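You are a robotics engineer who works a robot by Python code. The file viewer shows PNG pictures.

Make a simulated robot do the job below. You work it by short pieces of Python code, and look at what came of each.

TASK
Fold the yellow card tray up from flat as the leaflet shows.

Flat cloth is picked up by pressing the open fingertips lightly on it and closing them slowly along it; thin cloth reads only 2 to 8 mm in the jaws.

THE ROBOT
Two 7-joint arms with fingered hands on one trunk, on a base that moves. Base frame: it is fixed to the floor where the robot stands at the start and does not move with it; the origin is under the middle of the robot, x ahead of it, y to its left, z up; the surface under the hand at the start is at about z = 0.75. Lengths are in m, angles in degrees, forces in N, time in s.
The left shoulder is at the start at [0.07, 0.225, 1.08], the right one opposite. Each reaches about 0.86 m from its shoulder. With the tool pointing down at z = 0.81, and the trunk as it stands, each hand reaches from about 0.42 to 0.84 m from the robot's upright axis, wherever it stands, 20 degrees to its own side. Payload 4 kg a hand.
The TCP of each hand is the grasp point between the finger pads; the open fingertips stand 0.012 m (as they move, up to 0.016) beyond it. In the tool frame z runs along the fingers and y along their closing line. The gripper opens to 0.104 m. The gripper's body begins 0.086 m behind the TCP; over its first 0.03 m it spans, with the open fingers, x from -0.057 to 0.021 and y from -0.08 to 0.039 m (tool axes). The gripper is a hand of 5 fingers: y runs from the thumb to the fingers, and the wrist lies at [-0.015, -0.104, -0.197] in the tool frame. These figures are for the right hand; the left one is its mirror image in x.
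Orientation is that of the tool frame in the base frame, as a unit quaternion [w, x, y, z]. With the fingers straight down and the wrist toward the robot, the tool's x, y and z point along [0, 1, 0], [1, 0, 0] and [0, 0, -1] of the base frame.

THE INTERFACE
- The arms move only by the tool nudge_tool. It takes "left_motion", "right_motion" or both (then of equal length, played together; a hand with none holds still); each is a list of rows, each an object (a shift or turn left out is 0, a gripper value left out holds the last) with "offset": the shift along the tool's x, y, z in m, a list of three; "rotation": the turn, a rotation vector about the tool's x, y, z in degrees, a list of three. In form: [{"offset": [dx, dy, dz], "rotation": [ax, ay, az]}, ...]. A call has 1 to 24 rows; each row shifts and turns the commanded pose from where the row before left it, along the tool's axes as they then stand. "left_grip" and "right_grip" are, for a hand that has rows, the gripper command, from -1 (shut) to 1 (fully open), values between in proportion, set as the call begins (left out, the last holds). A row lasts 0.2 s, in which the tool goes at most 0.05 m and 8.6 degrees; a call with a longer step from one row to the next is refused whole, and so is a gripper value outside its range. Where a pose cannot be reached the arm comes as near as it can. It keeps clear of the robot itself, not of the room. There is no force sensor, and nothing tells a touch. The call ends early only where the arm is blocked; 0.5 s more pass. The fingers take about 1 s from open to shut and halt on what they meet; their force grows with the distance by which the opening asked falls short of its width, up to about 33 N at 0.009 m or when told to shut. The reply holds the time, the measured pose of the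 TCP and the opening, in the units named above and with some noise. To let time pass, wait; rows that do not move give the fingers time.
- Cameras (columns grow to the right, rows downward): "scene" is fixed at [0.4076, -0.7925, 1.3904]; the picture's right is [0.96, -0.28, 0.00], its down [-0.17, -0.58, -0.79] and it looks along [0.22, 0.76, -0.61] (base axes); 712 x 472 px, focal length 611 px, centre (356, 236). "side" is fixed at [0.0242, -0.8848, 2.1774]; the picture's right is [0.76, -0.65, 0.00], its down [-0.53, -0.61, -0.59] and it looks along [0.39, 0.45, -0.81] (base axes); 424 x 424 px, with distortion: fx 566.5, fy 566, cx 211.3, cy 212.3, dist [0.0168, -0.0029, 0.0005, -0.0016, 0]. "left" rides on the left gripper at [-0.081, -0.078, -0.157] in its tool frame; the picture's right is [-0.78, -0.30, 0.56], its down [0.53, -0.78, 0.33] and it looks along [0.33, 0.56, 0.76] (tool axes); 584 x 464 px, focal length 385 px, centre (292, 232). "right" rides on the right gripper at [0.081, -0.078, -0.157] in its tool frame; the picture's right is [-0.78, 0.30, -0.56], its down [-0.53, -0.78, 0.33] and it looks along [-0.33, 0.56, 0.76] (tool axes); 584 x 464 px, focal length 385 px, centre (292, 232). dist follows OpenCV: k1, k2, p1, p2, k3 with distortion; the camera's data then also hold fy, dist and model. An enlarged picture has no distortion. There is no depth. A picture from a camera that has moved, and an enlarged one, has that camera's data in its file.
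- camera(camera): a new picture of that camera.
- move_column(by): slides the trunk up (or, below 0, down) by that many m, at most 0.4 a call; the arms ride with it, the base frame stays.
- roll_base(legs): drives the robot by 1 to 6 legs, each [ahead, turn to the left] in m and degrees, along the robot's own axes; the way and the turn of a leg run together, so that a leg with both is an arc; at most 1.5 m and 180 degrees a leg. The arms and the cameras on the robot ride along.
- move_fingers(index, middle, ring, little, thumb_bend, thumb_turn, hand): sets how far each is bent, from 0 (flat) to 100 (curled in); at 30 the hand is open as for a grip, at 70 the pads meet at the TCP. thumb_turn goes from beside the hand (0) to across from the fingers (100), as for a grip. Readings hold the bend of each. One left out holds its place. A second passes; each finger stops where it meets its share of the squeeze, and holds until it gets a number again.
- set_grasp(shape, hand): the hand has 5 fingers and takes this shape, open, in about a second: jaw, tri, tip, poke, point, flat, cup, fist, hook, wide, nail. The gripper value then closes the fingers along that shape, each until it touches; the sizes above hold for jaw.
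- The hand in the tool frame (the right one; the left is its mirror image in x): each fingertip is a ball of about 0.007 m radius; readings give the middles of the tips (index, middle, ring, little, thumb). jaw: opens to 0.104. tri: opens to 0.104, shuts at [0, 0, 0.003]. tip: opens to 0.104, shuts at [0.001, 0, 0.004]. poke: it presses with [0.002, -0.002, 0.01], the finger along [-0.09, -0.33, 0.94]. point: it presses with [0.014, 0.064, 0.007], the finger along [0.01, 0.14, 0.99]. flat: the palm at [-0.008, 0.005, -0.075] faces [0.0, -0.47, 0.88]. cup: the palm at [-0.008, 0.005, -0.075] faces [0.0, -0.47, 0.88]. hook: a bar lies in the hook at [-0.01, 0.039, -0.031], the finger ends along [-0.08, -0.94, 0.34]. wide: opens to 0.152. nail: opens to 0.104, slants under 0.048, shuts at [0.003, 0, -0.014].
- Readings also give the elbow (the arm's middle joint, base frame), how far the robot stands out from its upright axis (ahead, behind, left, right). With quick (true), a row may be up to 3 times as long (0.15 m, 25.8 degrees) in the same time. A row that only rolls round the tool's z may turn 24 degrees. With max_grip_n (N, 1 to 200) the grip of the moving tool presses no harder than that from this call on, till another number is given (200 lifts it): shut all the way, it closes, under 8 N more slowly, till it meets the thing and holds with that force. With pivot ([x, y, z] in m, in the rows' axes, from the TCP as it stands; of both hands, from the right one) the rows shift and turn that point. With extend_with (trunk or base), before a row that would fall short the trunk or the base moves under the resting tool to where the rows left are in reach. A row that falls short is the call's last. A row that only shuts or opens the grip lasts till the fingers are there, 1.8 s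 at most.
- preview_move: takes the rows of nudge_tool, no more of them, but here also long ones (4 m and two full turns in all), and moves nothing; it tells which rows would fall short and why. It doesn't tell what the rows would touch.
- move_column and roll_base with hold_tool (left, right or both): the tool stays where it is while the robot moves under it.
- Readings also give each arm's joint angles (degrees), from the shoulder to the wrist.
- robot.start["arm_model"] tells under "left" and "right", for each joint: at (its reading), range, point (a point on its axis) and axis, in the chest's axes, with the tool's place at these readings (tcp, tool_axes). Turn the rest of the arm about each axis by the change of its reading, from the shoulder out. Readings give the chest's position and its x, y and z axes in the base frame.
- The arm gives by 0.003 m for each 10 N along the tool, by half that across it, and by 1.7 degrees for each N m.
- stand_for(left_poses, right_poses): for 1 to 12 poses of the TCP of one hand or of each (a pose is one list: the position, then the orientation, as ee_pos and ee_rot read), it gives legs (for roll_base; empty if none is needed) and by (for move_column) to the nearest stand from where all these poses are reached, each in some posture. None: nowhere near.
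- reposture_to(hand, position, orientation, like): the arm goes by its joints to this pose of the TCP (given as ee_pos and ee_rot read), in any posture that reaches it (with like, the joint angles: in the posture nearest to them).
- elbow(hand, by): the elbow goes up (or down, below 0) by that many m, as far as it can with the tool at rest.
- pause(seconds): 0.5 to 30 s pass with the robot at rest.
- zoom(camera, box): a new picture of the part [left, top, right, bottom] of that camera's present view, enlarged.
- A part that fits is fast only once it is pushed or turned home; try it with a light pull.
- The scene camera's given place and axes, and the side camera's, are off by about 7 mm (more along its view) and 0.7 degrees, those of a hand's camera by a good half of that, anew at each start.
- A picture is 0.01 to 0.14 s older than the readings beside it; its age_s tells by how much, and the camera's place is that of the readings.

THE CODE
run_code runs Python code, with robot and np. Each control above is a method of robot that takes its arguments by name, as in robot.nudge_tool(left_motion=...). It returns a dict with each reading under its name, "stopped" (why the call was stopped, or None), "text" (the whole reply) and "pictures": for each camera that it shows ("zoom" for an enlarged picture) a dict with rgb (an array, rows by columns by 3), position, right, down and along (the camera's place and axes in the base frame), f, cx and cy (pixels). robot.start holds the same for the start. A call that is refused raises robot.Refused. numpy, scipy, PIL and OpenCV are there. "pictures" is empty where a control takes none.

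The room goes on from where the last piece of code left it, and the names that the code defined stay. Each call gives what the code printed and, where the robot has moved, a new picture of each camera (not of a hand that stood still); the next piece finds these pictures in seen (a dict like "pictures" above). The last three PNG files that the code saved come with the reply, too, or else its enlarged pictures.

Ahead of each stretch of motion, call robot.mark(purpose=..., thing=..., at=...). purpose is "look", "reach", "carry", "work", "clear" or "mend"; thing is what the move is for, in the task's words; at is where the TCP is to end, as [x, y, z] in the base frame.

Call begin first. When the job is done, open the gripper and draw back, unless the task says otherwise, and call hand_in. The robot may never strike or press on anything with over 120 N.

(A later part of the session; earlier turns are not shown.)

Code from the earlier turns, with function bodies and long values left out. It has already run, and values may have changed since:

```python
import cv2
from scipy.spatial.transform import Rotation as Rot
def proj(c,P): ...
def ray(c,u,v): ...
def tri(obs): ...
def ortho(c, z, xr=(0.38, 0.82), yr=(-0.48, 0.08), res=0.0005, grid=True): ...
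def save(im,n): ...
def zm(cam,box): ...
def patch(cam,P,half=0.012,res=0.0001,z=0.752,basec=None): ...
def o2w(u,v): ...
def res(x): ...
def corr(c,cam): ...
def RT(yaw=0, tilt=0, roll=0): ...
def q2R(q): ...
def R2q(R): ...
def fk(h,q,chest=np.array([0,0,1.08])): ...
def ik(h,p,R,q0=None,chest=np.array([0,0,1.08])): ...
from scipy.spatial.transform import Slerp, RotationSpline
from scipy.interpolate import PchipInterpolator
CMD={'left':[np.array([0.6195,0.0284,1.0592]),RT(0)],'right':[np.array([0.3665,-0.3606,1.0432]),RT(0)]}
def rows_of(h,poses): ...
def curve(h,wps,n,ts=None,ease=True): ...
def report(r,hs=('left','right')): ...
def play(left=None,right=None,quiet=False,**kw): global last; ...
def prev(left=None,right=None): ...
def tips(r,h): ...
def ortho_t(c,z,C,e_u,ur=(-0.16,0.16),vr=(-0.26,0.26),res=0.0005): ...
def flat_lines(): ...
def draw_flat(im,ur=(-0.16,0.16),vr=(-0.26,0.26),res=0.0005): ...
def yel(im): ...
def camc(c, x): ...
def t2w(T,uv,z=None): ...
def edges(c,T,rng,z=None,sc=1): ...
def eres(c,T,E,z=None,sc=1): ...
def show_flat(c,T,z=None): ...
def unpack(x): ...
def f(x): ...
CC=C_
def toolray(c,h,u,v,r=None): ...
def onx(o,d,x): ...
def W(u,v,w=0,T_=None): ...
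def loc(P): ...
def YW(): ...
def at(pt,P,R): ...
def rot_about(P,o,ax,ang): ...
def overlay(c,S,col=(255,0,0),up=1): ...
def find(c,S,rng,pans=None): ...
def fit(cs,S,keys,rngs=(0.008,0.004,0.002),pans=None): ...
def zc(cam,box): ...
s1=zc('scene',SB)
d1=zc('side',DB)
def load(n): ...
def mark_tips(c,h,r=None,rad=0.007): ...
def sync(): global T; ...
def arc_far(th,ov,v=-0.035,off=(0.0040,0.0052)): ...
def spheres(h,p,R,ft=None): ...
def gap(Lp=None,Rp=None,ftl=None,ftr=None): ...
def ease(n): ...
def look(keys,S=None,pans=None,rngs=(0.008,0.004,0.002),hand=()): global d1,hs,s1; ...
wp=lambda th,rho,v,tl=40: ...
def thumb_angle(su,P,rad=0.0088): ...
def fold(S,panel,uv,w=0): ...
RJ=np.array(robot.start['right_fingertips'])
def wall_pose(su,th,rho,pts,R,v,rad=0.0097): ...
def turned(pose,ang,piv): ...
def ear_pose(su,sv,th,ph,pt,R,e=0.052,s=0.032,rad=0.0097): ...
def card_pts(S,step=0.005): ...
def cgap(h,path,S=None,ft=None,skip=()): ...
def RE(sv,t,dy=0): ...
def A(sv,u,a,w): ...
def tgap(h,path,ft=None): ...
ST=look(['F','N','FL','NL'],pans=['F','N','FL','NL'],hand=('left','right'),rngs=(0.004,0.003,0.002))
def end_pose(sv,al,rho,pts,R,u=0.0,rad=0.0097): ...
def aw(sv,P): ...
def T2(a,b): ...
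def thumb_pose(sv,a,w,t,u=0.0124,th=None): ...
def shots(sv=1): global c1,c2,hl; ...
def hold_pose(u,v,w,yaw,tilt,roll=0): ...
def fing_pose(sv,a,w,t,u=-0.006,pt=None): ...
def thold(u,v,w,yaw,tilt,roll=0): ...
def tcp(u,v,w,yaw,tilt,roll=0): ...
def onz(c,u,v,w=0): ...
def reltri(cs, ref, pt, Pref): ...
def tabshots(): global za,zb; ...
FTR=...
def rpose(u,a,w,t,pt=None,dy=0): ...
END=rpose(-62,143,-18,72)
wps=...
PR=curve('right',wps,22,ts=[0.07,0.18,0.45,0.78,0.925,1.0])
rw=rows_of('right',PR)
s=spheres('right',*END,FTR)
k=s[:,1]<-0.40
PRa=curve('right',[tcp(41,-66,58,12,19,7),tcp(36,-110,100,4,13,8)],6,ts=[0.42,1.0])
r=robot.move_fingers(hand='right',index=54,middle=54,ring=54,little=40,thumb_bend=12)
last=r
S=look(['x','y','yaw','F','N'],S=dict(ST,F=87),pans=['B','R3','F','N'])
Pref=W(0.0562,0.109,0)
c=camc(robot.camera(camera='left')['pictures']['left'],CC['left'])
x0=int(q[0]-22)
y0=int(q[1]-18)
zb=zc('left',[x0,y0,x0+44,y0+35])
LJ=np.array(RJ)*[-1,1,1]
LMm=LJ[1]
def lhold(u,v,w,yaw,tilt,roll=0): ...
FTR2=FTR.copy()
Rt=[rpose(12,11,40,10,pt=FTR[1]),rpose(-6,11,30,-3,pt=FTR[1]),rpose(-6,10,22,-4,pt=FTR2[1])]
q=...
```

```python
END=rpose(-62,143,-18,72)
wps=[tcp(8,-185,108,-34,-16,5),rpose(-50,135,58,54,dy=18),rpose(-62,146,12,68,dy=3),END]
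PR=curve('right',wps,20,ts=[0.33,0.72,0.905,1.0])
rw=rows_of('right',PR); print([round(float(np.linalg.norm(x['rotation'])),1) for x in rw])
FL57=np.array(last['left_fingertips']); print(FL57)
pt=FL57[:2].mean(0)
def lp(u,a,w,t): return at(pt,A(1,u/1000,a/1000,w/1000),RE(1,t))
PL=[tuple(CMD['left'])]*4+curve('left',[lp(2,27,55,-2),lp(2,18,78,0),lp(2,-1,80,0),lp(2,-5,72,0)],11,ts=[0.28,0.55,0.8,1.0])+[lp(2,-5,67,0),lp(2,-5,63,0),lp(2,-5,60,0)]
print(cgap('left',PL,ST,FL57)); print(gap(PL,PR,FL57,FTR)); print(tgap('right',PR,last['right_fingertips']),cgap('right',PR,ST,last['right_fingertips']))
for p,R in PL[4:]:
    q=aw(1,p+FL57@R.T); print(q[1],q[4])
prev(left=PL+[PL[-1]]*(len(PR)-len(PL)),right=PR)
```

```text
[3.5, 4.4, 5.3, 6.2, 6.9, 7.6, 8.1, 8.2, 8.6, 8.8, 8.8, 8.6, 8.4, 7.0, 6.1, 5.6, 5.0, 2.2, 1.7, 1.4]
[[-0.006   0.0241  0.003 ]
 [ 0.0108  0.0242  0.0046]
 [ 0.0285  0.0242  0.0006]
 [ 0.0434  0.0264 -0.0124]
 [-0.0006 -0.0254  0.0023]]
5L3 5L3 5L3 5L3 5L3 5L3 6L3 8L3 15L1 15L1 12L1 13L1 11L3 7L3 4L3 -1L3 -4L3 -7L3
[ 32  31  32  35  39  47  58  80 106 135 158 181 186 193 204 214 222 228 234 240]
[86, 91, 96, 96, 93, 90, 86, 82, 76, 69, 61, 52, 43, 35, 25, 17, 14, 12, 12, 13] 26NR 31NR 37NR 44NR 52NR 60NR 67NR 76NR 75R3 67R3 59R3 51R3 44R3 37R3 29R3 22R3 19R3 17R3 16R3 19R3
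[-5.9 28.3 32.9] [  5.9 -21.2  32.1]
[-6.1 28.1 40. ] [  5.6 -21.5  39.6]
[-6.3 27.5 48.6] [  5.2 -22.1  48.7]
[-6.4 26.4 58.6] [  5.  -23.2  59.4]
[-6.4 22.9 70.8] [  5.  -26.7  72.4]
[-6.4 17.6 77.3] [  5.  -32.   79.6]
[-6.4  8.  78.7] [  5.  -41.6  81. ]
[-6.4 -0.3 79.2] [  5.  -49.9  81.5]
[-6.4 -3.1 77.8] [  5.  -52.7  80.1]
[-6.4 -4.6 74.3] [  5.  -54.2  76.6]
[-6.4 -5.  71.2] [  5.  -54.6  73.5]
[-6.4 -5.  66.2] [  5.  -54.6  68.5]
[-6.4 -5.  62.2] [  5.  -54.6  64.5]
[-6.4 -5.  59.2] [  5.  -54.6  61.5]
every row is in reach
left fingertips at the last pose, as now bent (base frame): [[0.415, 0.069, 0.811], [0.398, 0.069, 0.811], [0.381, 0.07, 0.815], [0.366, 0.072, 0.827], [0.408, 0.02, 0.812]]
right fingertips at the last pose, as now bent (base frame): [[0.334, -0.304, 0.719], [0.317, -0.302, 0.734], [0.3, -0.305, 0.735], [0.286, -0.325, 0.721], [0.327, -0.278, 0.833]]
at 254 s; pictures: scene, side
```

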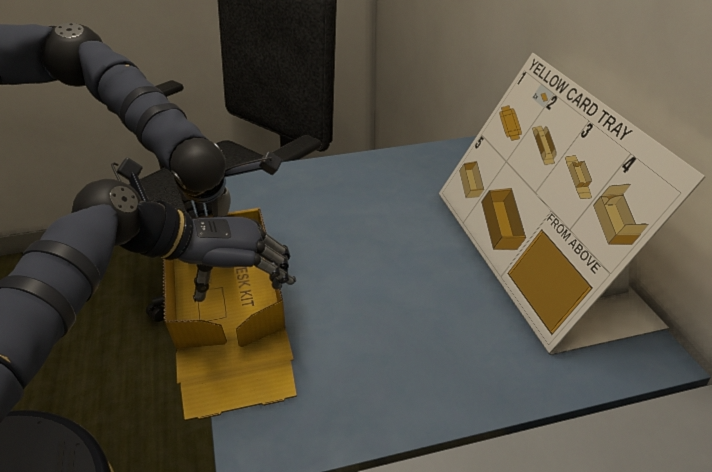

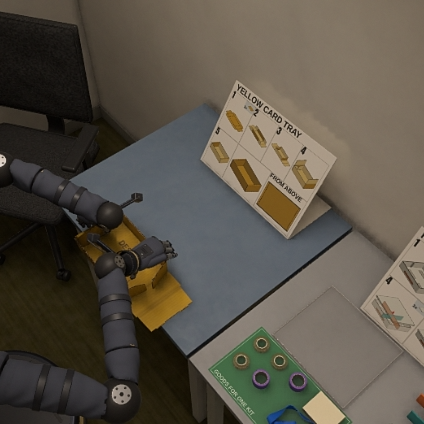

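```python
PR=curve('right',wps,21,ts=[0.33,0.72,0.905,1.0])
PL=[tuple(CMD['left'])]*4+curve('left',[lp(2,26,55,-2),lp(2,18,78,0),lp(2,0,80,0),lp(2,-3.5,72,0)],11,ts=[0.28,0.55,0.8,1.0])+[lp(2,-3.5,67,0),lp(2,-3.5,63,0),lp(2,-3.5,59.5,0)]
robot.mark(purpose='work',thing='top of the left inner wall of the yellow card tray',at=[float(x) for x in PL[-1][0]])
r=play(left=PL,right=PR)
print(aw(1,tips(r,'left'))); print(aw(-1,tips(r,'right')))
S=look(['x','y','yaw','F','N'],S=ST,pans=['B','R3','F','N'])
save(s1['rgb'],'b.png')
Pref=W(0.0562,0.109,0); c=camc(robot.camera(camera='left')['pictures']['left'],CC['left']); q=np.ravel(proj(c,Pref)); x0=int(q[0]-22); y0=int(q[1]-18)
zb=zc('left',[x0,y0,x0+44,y0+35]); save(np.clip(zb['rgb'].astype(float)*1.8,0,255).astype(np.uint8),'a.png')
```

```text
t 258.6 stopped None
left [0.4085 0.0456 0.8215] err mm [ 0.2 -0.7  6.2] deg [ 0.9 -0.6  0.2] bend [57.0, 58.0, 57.0, 57.0, 57.0, 100.0] q [92.4, -1.2, -107.5, 64.3, 82.1, -108.8, 151.9]
right [ 0.3269 -0.2983  0.7615] err mm [-0.1  0.3  0.2] deg [-0.1  0.1 -0. ] bend [38.0, 54.0, 54.0, 40.0, 11.0, 97.0] q [39.0, 67.3, -51.6, 88.8, 107.5, -71.3, 99.5]
[[ 10.6  -4.2  66.9]
 [ -4.8  -5.2  66.1]
 [-23.9  -4.2  69. ]
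 [-39.   -2.3  81.9]
 [  5.4 -53.7  66.8]]
[[ -62.7  145.7  -33.8]
 [ -79.2  143.   -18.2]
 [ -96.5  147.7  -17.7]
 [-109.9  167.7  -32.1]
 [ -69.5  119.1   80. ]]
{'x': 0.4021, 'y': -0.0437, 'yaw': -1.6, 'F': 91.5, 'N': 86.0} n 139 med 0.12
at 259 s; pictures: scene, right, left, side, b.png, a.png
```

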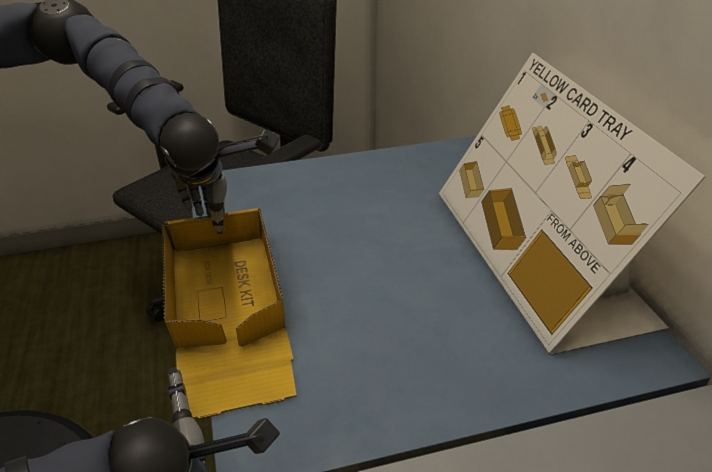

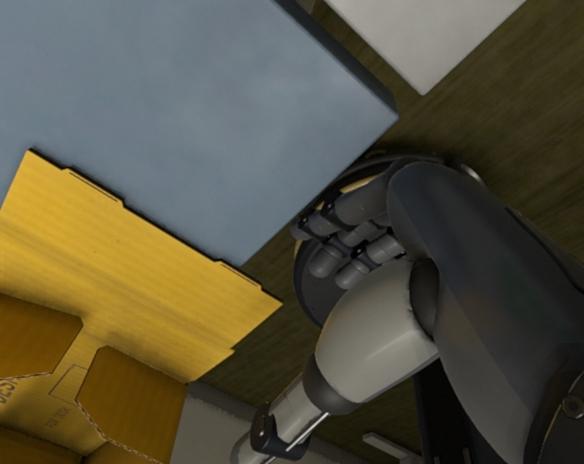

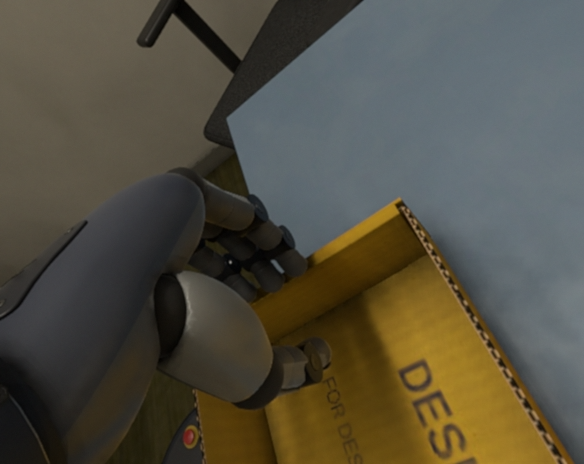

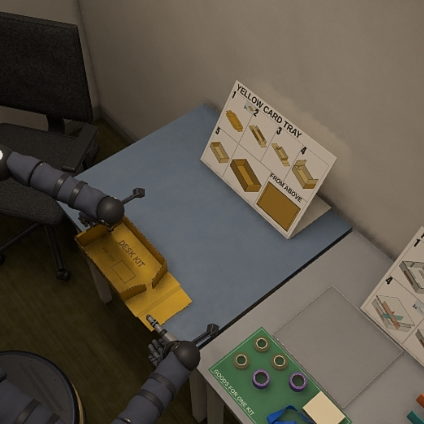

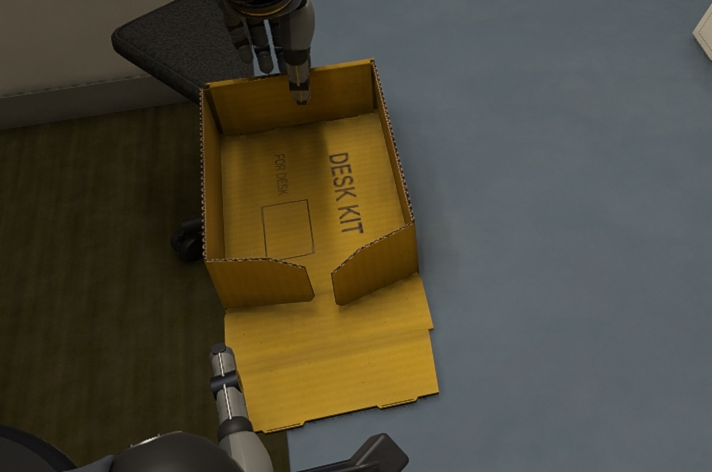

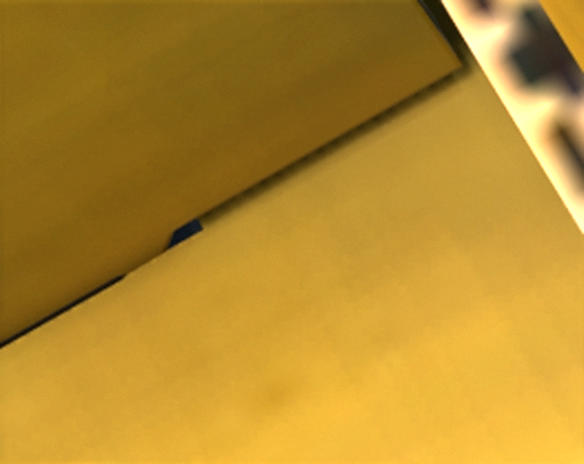

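```python
ST.update(S); sync()
c1=zc('scene',[155,295,305,395]); c2=zc('side',[115,255,185,325]); hr=zc('right',[0,280,230,464])
best=[]
S=fit([c1,c2],dict(ST,FR=58,NR=72),['FR','NR','F','N'],rngs=(0.008,0.004,0.002),pans=['FR','NR','F','N'])
save(overlay(c1,S),'a.png'); save(overlay(c2,S,up=2),'b.png'); save(overlay(hr,S),'c.png')
```

```text
{'FR': 69.2, 'NR': 74.1, 'F': 90.6, 'N': 86.0} n 64 med 0.45
at 259 s; pictures: a.png, b.png, c.png
```

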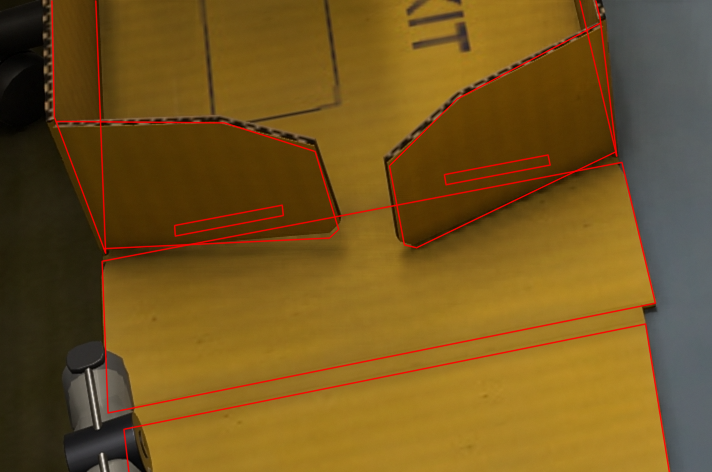

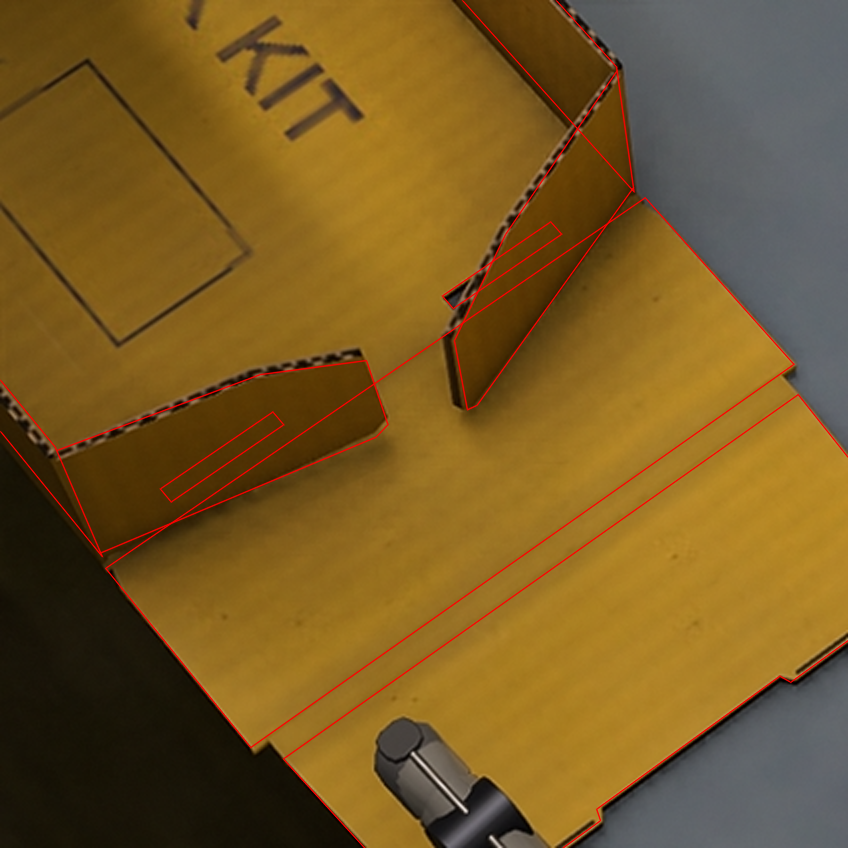

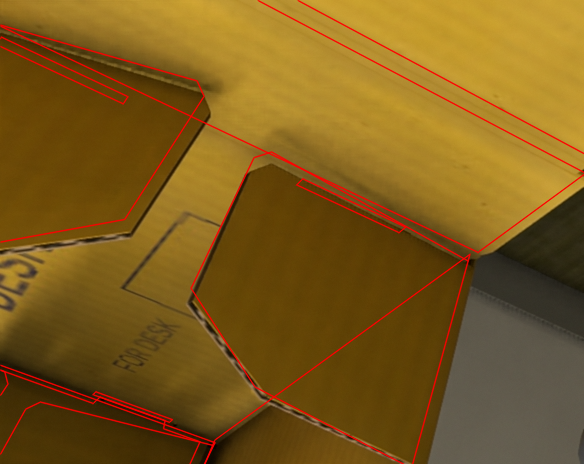

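```python
ST.update(FR=70,NR=75)
LTH=LJ[4]
def lth(u,v,w,yaw,tilt,roll=0): return at(LTH,W(u/1000,v/1000,w/1000),RT(YW()+yaw,tilt,roll))
print(loc(CMD['left'][0]))
HK=lth(-11,-38,7.5,-90,14)
print(loc(HK[0]+LJ@HK[1].T), loc(HK[0]))
wps=[tcp(4,88,90,86,0),tcp(0,55,104,35,0),tcp(-6,-20,104,-35,3),tcp(-10,-80,92,-78,9)]
PL=curve('left',wps,22,ts=[0.07,0.36,0.75,1.0])
rw=rows_of('left',PL); print([round(float(np.linalg.norm(x['rotation'])),1) for x in rw])
print(cgap('left',PL,ST,FL57)); print(gap(PL,None,FL57)); prev(left=PL)
print(gap([HK],[end_pose(-1,a_,0.046,FTR[:3],RE(-1,t_),rad=0.0117) for a_,t_ in((49,74),(62,80),(76,86),(86,88))],LJ,FTR))
```

```text
[[ 3.8 90.1 63.3]]
[[ -16.4 -152.6   34.5]
 [  -0.4 -152.9   34.3]
 [  17.6 -152.6   38. ]
 [  31.7 -146.1   55.8]
 [ -11.   -38.     7.5]] [[-10.6 -95.1  23.7]]
[1.4, 1.7, 3.9, 6.9, 7.7, 8.5, 9.1, 9.7, 10.1, 10.6, 10.7, 10.7, 10.6, 10.3, 9.9, 9.1, 8.4, 7.6, 6.8, 5.9, 5.0, 4.0]
3L3 15L3 20L3 24L3 27L3 31L3 35L3 38L3 42L3 48L3 57L3 60N 59N 58F 57F 57F 56F 56F 56F 52NR 46NR 41NR
[247 254 257 258 260 260 248 238 230 225 225 227 232 221 206 191 178 165 154 144 136 129]
every row is in reach
left fingertips at the last pose, as now bent (base frame): [[0.389, -0.148, 0.844], [0.405, -0.144, 0.844], [0.422, -0.142, 0.848], [0.437, -0.139, 0.86], [0.386, -0.1, 0.837]]
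[ -6 -13 -12 -13]
at 259 s; pictures: scene, side
```

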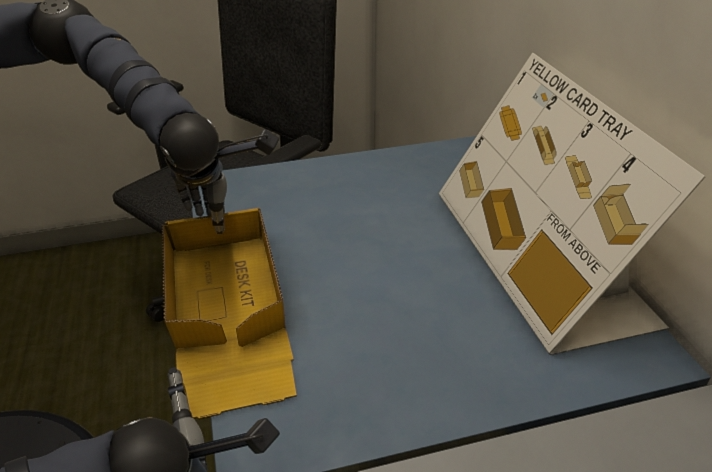

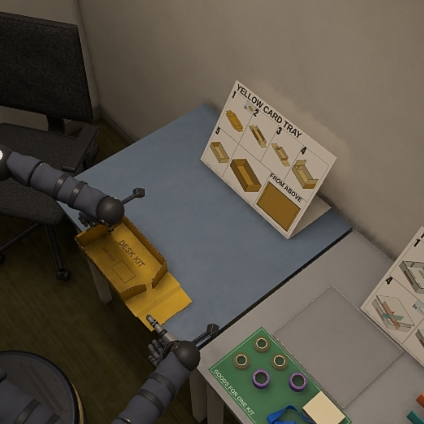

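```python
def trap(n,ramp=3):
    v=np.minimum(1,np.minimum((np.arange(n)+1)/(ramp+0.5),(n-np.arange(n))/(ramp+0.5))); return np.cumsum(v)/v.sum()
def curve2(h,wps,n,ramp=3,ts=None,start=None):
    st=start or CMD[h]
    P=np.array([st[0]]+[w[0] for w in wps],float);Rs=Rot.from_matrix([st[1]]+[w[1] for w in wps])
    if ts is None:
        d=np.maximum(np.linalg.norm(np.diff(P,axis=0),axis=1)/0.035,np.degrees((Rs[:-1].inv()*Rs[1:]).magnitude())/8.6)+1e-6; ts=np.cumsum(d)/d.sum()
    ts=np.r_[0,ts]; s=np.clip(trap(n,ramp),0,ts[-1])
    return list(zip(PchipInterpolator(ts,P)(s),Slerp(ts,Rs)(s).as_matrix()))
def mx(h,path):
    rw=rows_of(h,path); return round(max(float(np.linalg.norm(x['rotation'])) for x in rw),1),round(max(float(np.linalg.norm(x['offset'])) for x in rw)*1000)
robot.mark(purpose='reach',thing='right ears of the yellow card tray',at=[float(x) for x in HK[0]])
r=play(left=[tcp(3.8,90,74,90,0),tcp(3.8,88,86,87,0)],quiet=True)
wps=[tcp(0,50,102,35,0),tcp(-6,-25,104,-35,4),tcp(-10,-85,94,-76,11),lth(-11,-38,62,-88,14)]
PL=curve2('left',wps,24,ramp=2)
print(mx('left',PL),cgap('left',PL,ST,LJ)); print(gap(PL,None,LJ))
if mx('left',PL)[0]<8.55:
    r=play(left=PL,left_grip=1)
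    print(loc(tips(r,'left')))
    S=look(['x','y','yaw'],S=ST,pans=['B','R3'])
    save(zc('scene',[140,230,330,400])['rgb'],'a.png')
```

```text
(7.9, 13) 25L1 24L1 24L1 26L1 28L1 30L3 34L3 37L3 39F 39F 38N 37N 37N 37N 38N 39N 40N 42N 43N 45FR 43FR 42FR 38FR 36NR
[253 253 249 245 242 237 230 225 221 220 221 223 227 230 214 197 180 162 144 127 112  99  91  88]
t 265.3 stopped None
left [ 0.392  -0.1378  0.8306] err mm [1.1 0.7 0.4] deg [-0.3  0.1  0.3] bend [31.0, 30.0, 30.0, 31.0, 34.0, 97.0] q [80.4, 10.7, -90.8, 70.5, 116.3, -42.5, -46.2]
right [ 0.3275 -0.2978  0.7615] err mm [0.5 0.8 0.2] deg [-0.1  0.1 -0. ] bend [54.0, 54.0, 54.0, 40.0, 9.0, 97.0] q [39.1, 67.5, -51.5, 88.9, 107.6, -71.3, 99.5]
[[ -10.9 -150.4   89.3]
 [   5.7 -151.5   90. ]
 [  22.9 -149.9   92.8]
 [  37.4 -142.3  110.9]
 [  -9.3  -37.9   62.7]]
{'x': 0.401, 'y': -0.0426, 'yaw': -1.7} n 53 med 0.08
at 266 s; pictures: scene, right, left, side, a.png
```

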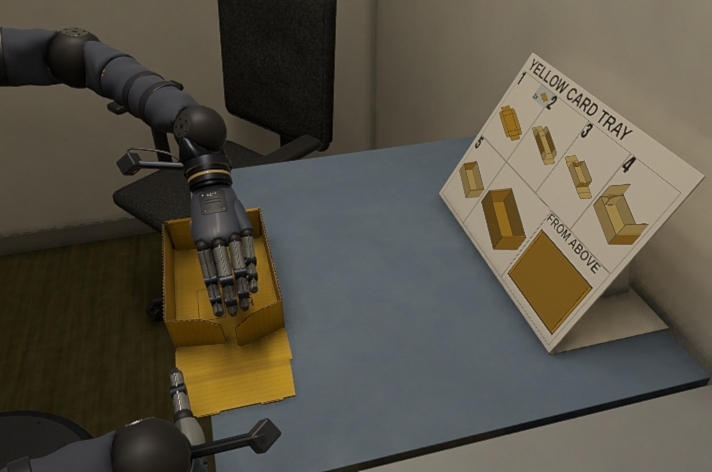

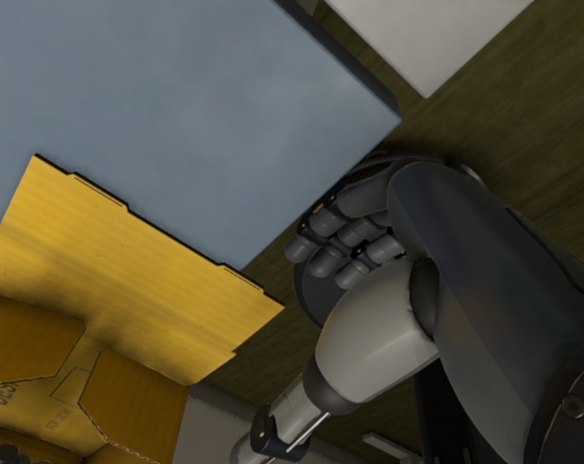

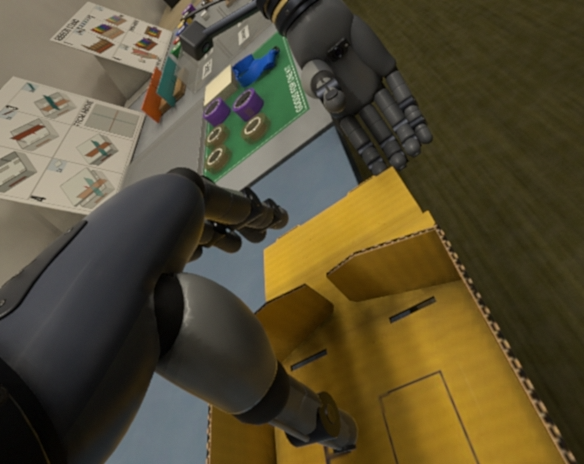

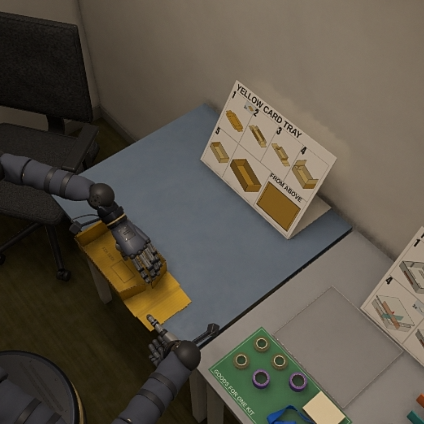

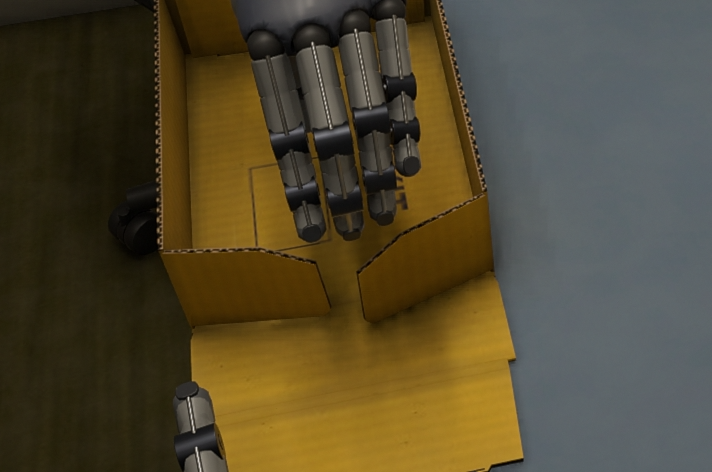

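```python
ST.update(S); sync()
PL=curve2('left',[lth(-12,-40,35,-90,14),lth(-12,-40,9,-90,14)],5,ramp=1.5)+[lth(-12,-40,3.5,-90,14),lth(-12,-40,-0.5,-90,14)]
print(cgap('left',PL,ST,LJ,skip=('R1','R3')))
r=play(left=PL)
print(loc(tips(r,'left')))
robot.mark(purpose='work',thing='right ears of the yellow card tray',at=[float(x) for x in CMD['left'][0]])
r=robot.move_fingers(hand='left',index=63,middle=63,ring=63,little=63); last=r
r=robot.pause(seconds=0.5); last=r
report(r,('left',)); print(loc(tips(r,'left')))
S=look(['x','y','yaw'],S=ST,pans=['B','R3'])
save(zc('scene',[140,250,330,400])['rgb'],'a.png'); save(cv2.resize(zc('side',[105,240,195,330])['rgb'],None,fx=2,fy=2,interpolation=cv2.INTER_CUBIC),'b.png')
```

```text
31NR 21NR 14NR 8FR 5NR 3NR 1NR
t 269.4 stopped None
left [ 0.3873 -0.1421  0.7761] err mm [ 0.6 -2.8  8.4] deg [ 0.7 -0.3  0.4] bend [31.0, 30.0, 30.0, 31.0, 34.0, 97.0] q [74.4, 8.3, -91.0, 65.3, 116.1, -42.4, -53.7]
right [ 0.3257 -0.2979  0.7614] err mm [-1.3  0.7  0.1] deg [-0.1 -0.1  0. ] bend [54.0, 54.0, 54.0, 40.0, 9.0, 98.0] q [38.9, 67.3, -51.5, 88.7, 107.5, -71.2, 99.3]
[[ -16.2 -155.9   33.9]
 [   0.3 -157.6   34.7]
 [  17.6 -156.6   37.5]
 [  32.2 -149.8   55.8]
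 [ -11.3  -41.     9.4]]
t 271.2 stopped None
left [ 0.3877 -0.1418  0.7758] err mm [ 1.  -2.5  8.1] deg [ 0.9 -0.3  0.3] bend [49.0, 62.0, 63.0, 62.0, 36.0, 98.0] q [74.6, 8.2, -91.1, 65.2, 116.0, -42.6, -53.6]
[[ -17.8 -129.    22.9]
 [   1.1 -117.1   23.4]
 [  17.3 -116.3   27.7]
 [  33.1 -115.    39.8]
 [ -10.8  -40.7    9.3]]
{'x': 0.4008, 'y': -0.0425, 'yaw': -1.6} n 57 med 0.07
at 271 s; pictures: scene, left, side, a.png, b.png
```

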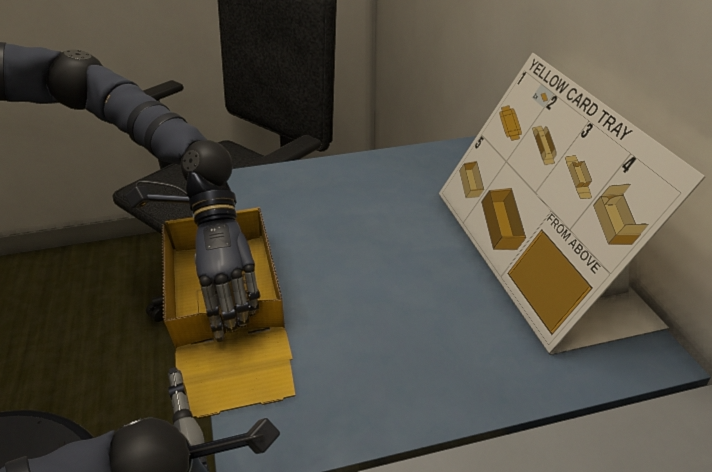

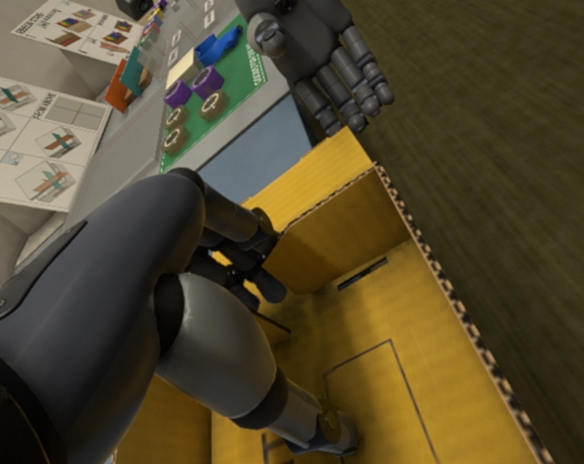

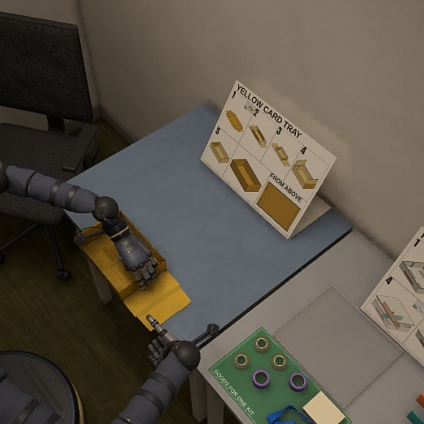

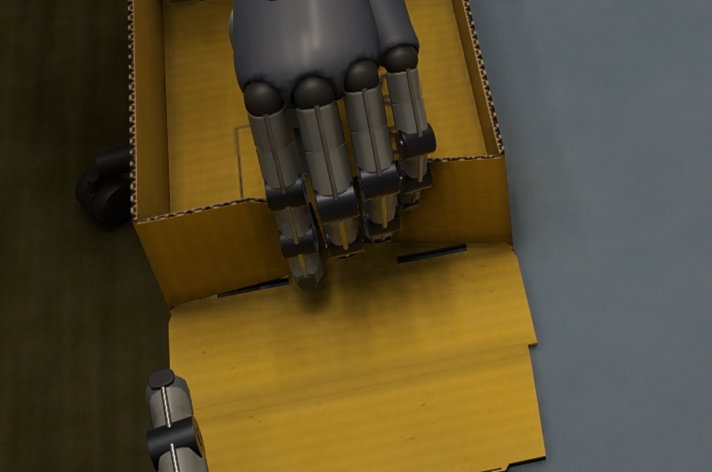

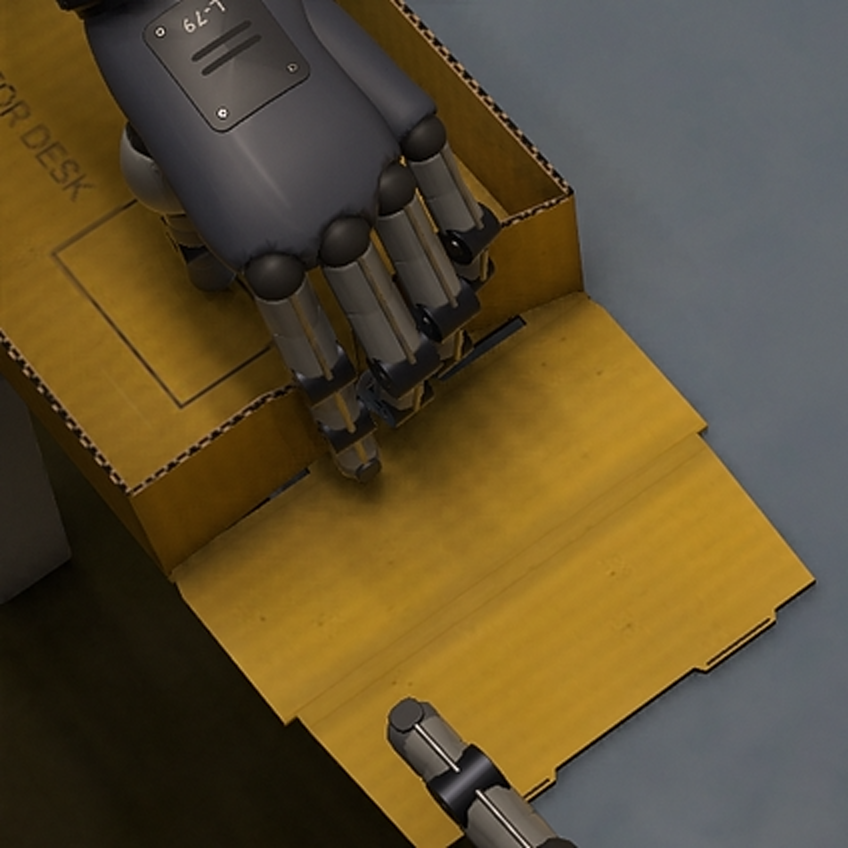

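```python
r=robot.move_fingers(hand='left',index=66); last=r
print(r['left_bend']); print(loc(tips(r,'left')))
ST.update(S); sync(); ST.update(FR=105,NR=98)
FTR=np.array(r['right_fingertips']); print(np.round(FTR,4)); print(aw(-1,tips(r,'right')))
def rp(u,a,w,t): return at(FTR[0],A(-1,u/1000,a/1000,w/1000),RE(-1,t))
Q1=curve2('right',[rp(-61,112,-18,72),rp(-60,103,-15,72),rp(-60,102,6,72),rp(-56,101,21,71),rp(-35,99,28,70),rp(0,90,29,69),rp(15,76,28,69)],14,ramp=2,ts=[0.17,0.25,0.38,0.5,0.64,0.86,1.0])
for p,R in Q1: print(aw(-1,p+R@FTR[0]),end=' ')
print(tgap('right',Q1,FTR)); prev(right=Q1)
FLc=np.array(r['left_fingertips']); Lnow=(np.array(r['left_ee_pos']),q2R(r['left_ee_rot']))
for a_,t_ in((49,74),(62,80),(70,83),(76,86),(82,88)):
    print(a_,gap([Lnow],[end_pose(-1,a_,0.046,FTR[:3],RE(-1,t_),rad=0.0107)],FLc,FTR),cgap('left',[Lnow],dict(ST,R1=a_),FLc,skip=('FR','NR')))
```

```text
[65.0, 62.0, 63.0, 64.0, 36.0, 98.0]
[[ -16.4 -113.8   22.2]
 [   1.  -117.1   23.4]
 [  17.2 -116.3   27.7]
 [  31.4 -114.    40.1]
 [ -10.9  -40.7    9.3]]
[[ 0.0062  0.0281  0.0043]
 [-0.0111  0.0278  0.0041]
 [-0.0284  0.0288 -0.0005]
 [-0.0417  0.0488 -0.015 ]
 [-0.0019 -0.0723 -0.0048]]
[[ -61.7  143.9  -18.2]
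 [ -79.   144.1  -17.9]
 [ -96.2  148.9  -17.4]
 [-109.4  168.9  -31.9]
 [ -70.   121.3   80. ]]
[[-60.7 137.  -18.8]] [[-60.9 123.8 -18.5]] [[-61.  111.  -17.9]] [[-60.  102.9 -14.4]] [[-60.  102.3  -1.2]] [[-59.5 101.7  11.7]] [[-56. 101.  21.]] [[-45.4 100.   26.2]] [[-31.6  98.5  28.2]] [[-18.1  95.8  28.7]] [[-5.2 92.1 29. ]] [[ 5.2 86.7 28.9]] [[12.  79.9 28.4]] [[15. 76. 28.]] [13, 14, 14, 13, 13, 17, 21, 21, 23, 24, 17, 12, 11, 11]
every row is in reach
right fingertips at the last pose, as now bent (base frame): [[0.412, -0.236, 0.781], [0.395, -0.235, 0.781], [0.378, -0.239, 0.781], [0.363, -0.259, 0.769], [0.404, -0.208, 0.878]]
49 [21] 9R1
62 [12] 4R1
70 [7] 1R1
76 [2] -6R3
82 [-3] -9R3
at 273 s; pictures: scene, left, side
```

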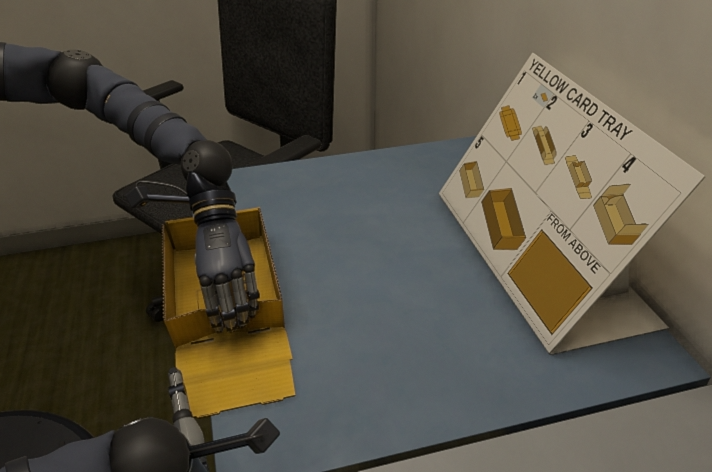

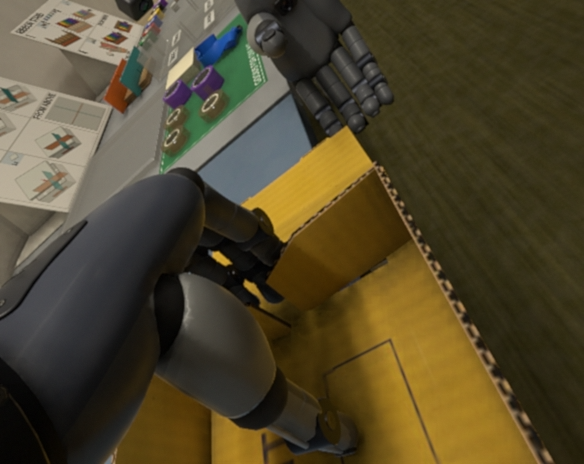

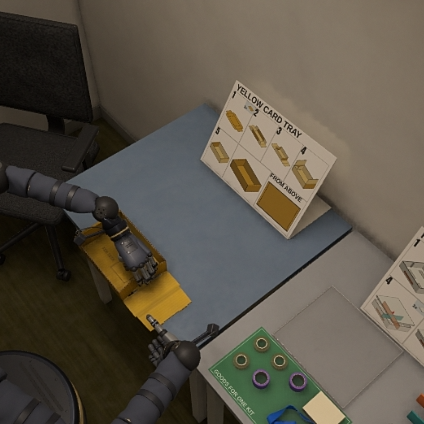

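```python
def ep(al,t,rho=0.046,u=-0.002,rad=0.0112): return end_pose(-1,al,rho,FTR[:3],RE(-1,t),u=u,rad=rad)
wps=[rp(-61,112,-18,72),rp(-60,103,-15,72),rp(-60,102,6,72),rp(-56,101,21,71),rp(-35,99,28,70),rp(0,90,29,69),rp(14,72,28,70),ep(50,74,0.049),ep(62,79),ep(73,84)]
ts=np.cumsum([2.3,1,1.6,1.5,1.8,2.5,2,2.6,1.9,1.9]); ts=ts/ts[-1]
Q1=curve2('right',wps,21,ramp=2,ts=ts)
for p,R in Q1: print(aw(-1,p+R@FTR[1]),end=' ')
print(tgap('right',Q1,FTR),mx('right',Q1),gap([Lnow],Q1,FLc,FTR))
robot.mark(purpose='work',thing='right end wall of the yellow card tray',at=[float(x) for x in Q1[-1][0]])
r=play(right=Q1)
print(aw(-1,tips(r,'right'))); print(loc(tips(r,'left')))
S=look(['x','y','yaw','F','N'],S=dict(ST,R1=73),pans=['B','F','N'])
save(s1['rgb'],'a.png'); save(cv2.resize(d1['rgb'],None,fx=2,fy=2,interpolation=cv2.INTER_CUBIC),'b.png')
```

```text
[[-78.  138.  -18.4]] [[-78.2 125.9 -18.2]] [[-78.3 113.6 -17.7]] [[-77.4 103.6 -15.3]] [[-77.3 102.5  -4.9]] [[-77.2 102.    8.9]] [[-74.5 101.3  19.3]] [[-67.4 100.5  25. ]] [[-54.   99.3  28.2]] [[-39.9  97.   28.9]] [[-25.   93.2  29.3]] [[-14.2  88.   29.3]] [[-6.1 79.2 28.6]] [[-3.  68.6 28.3]] [[-2.3 54.4 28.6]] [[-2.  41.9 29.3]] [[-2.  36.1 30.8]] [[-2.  32.2 34. ]] [[-2.  28.4 36.9]] [[-2.  25.5 39.3]] [[-2.  24.2 40.5]] [13, 14, 14, 13, 13, 16, 20, 21, 22, 23, 19, 13, 11, 10, 10, 10, 9, 9, 9, 9, 9] (2.6, 15) [102  92  81  73  74  78  80  78  73  67  62  55  46  39  33  25  19  14  10   7   5]
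t 277.5 stopped None
left [ 0.3881 -0.1385  0.775 ] err mm [1.4 0.8 7.3] deg [ 0.4 -0.1  0.6] bend [65.0, 66.0, 63.0, 63.0, 35.0, 97.0] q [74.6, 8.8, -90.9, 65.6, 116.1, -42.4, -53.5]
right [ 0.4067 -0.189   0.8208] err mm [ 0.8 -3.   0.2] deg [-0.6 -0.1 -0.4] bend [54.0, 52.0, 54.0, 40.0, 8.0, 98.0] q [48.7, 50.1, -49.6, 80.6, 107.9, -74.7, 107.6]
[[ 19.9  28.5  39.4]
 [ -2.   26.   39.4]
 [-18.4  31.9  40.2]
 [-31.8  48.5  22. ]
 [  7.9  24.8 141.2]]
[[ -15.8 -110.6   21.5]
 [   0.4 -109.8   22.3]
 [  17.8 -112.9   26.9]
 [  32.8 -112.1   40.1]
 [ -11.1  -35.8    8.1]]
{'x': 0.4075, 'y': -0.0429, 'yaw': -1.7, 'F': 97.5, 'N': 79.7} n 30 med 0.07
at 278 s; pictures: scene, right, side, a.png, b.png
```

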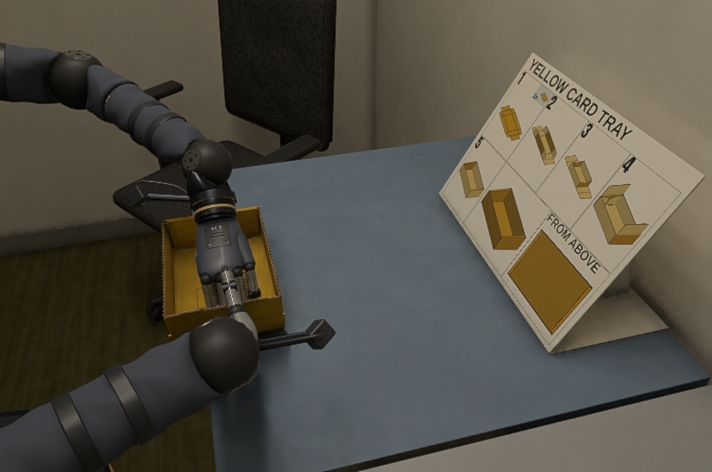

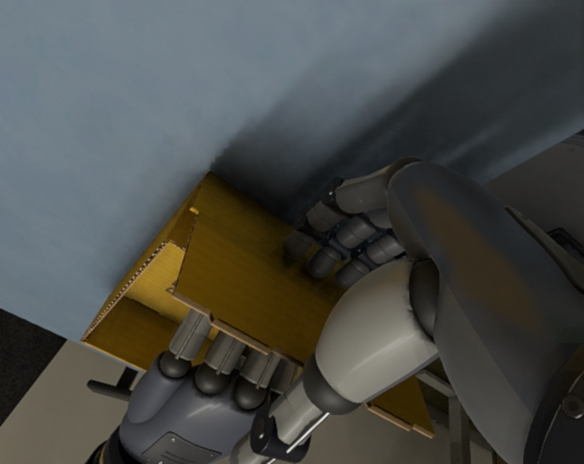

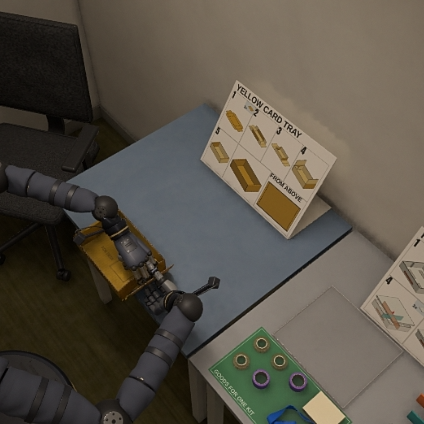

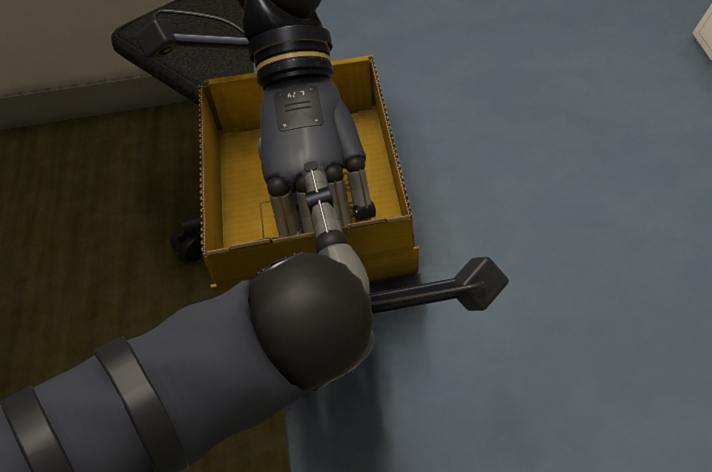

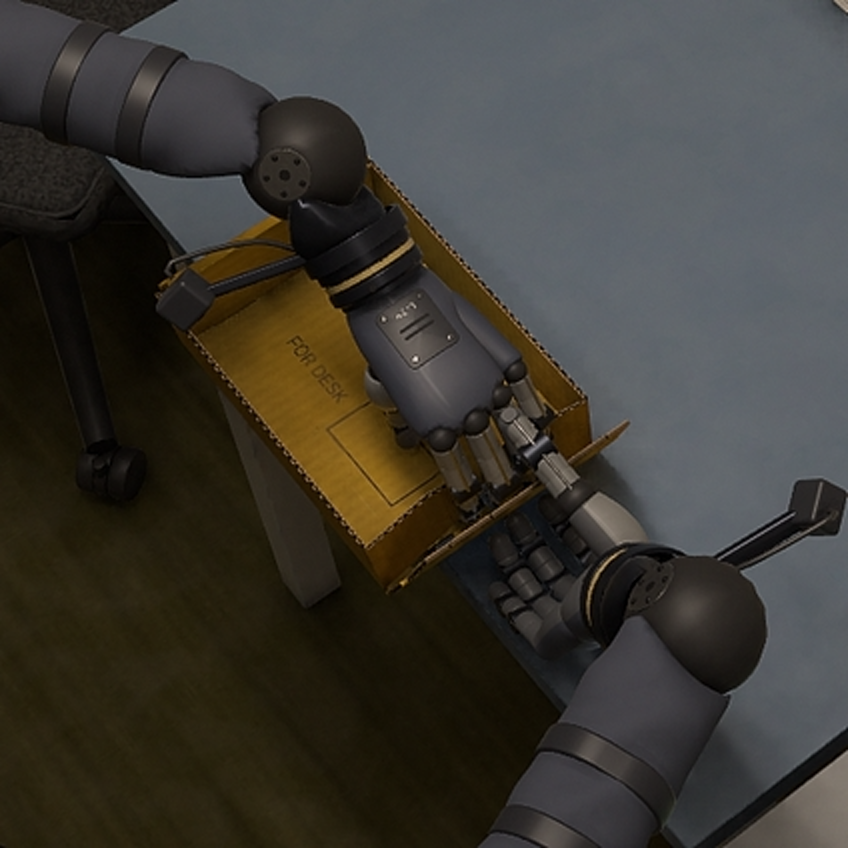

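```python
S=fit([s1,d1],dict(ST,R1=66,y=ST['y']+0.003),['x','y','yaw','R1'],rngs=(0.008,0.004,0.002),pans=['B','F','N','L3','R3'])
save(overlay(s1,S,up=2),'a.png'); save(overlay(d1,S,up=3),'b.png')
```

```text
{'x': 0.402, 'y': -0.0348, 'yaw': -1.9, 'R1': 58.0} n 54 med 0.1
at 278 s; pictures: a.png, b.png
```

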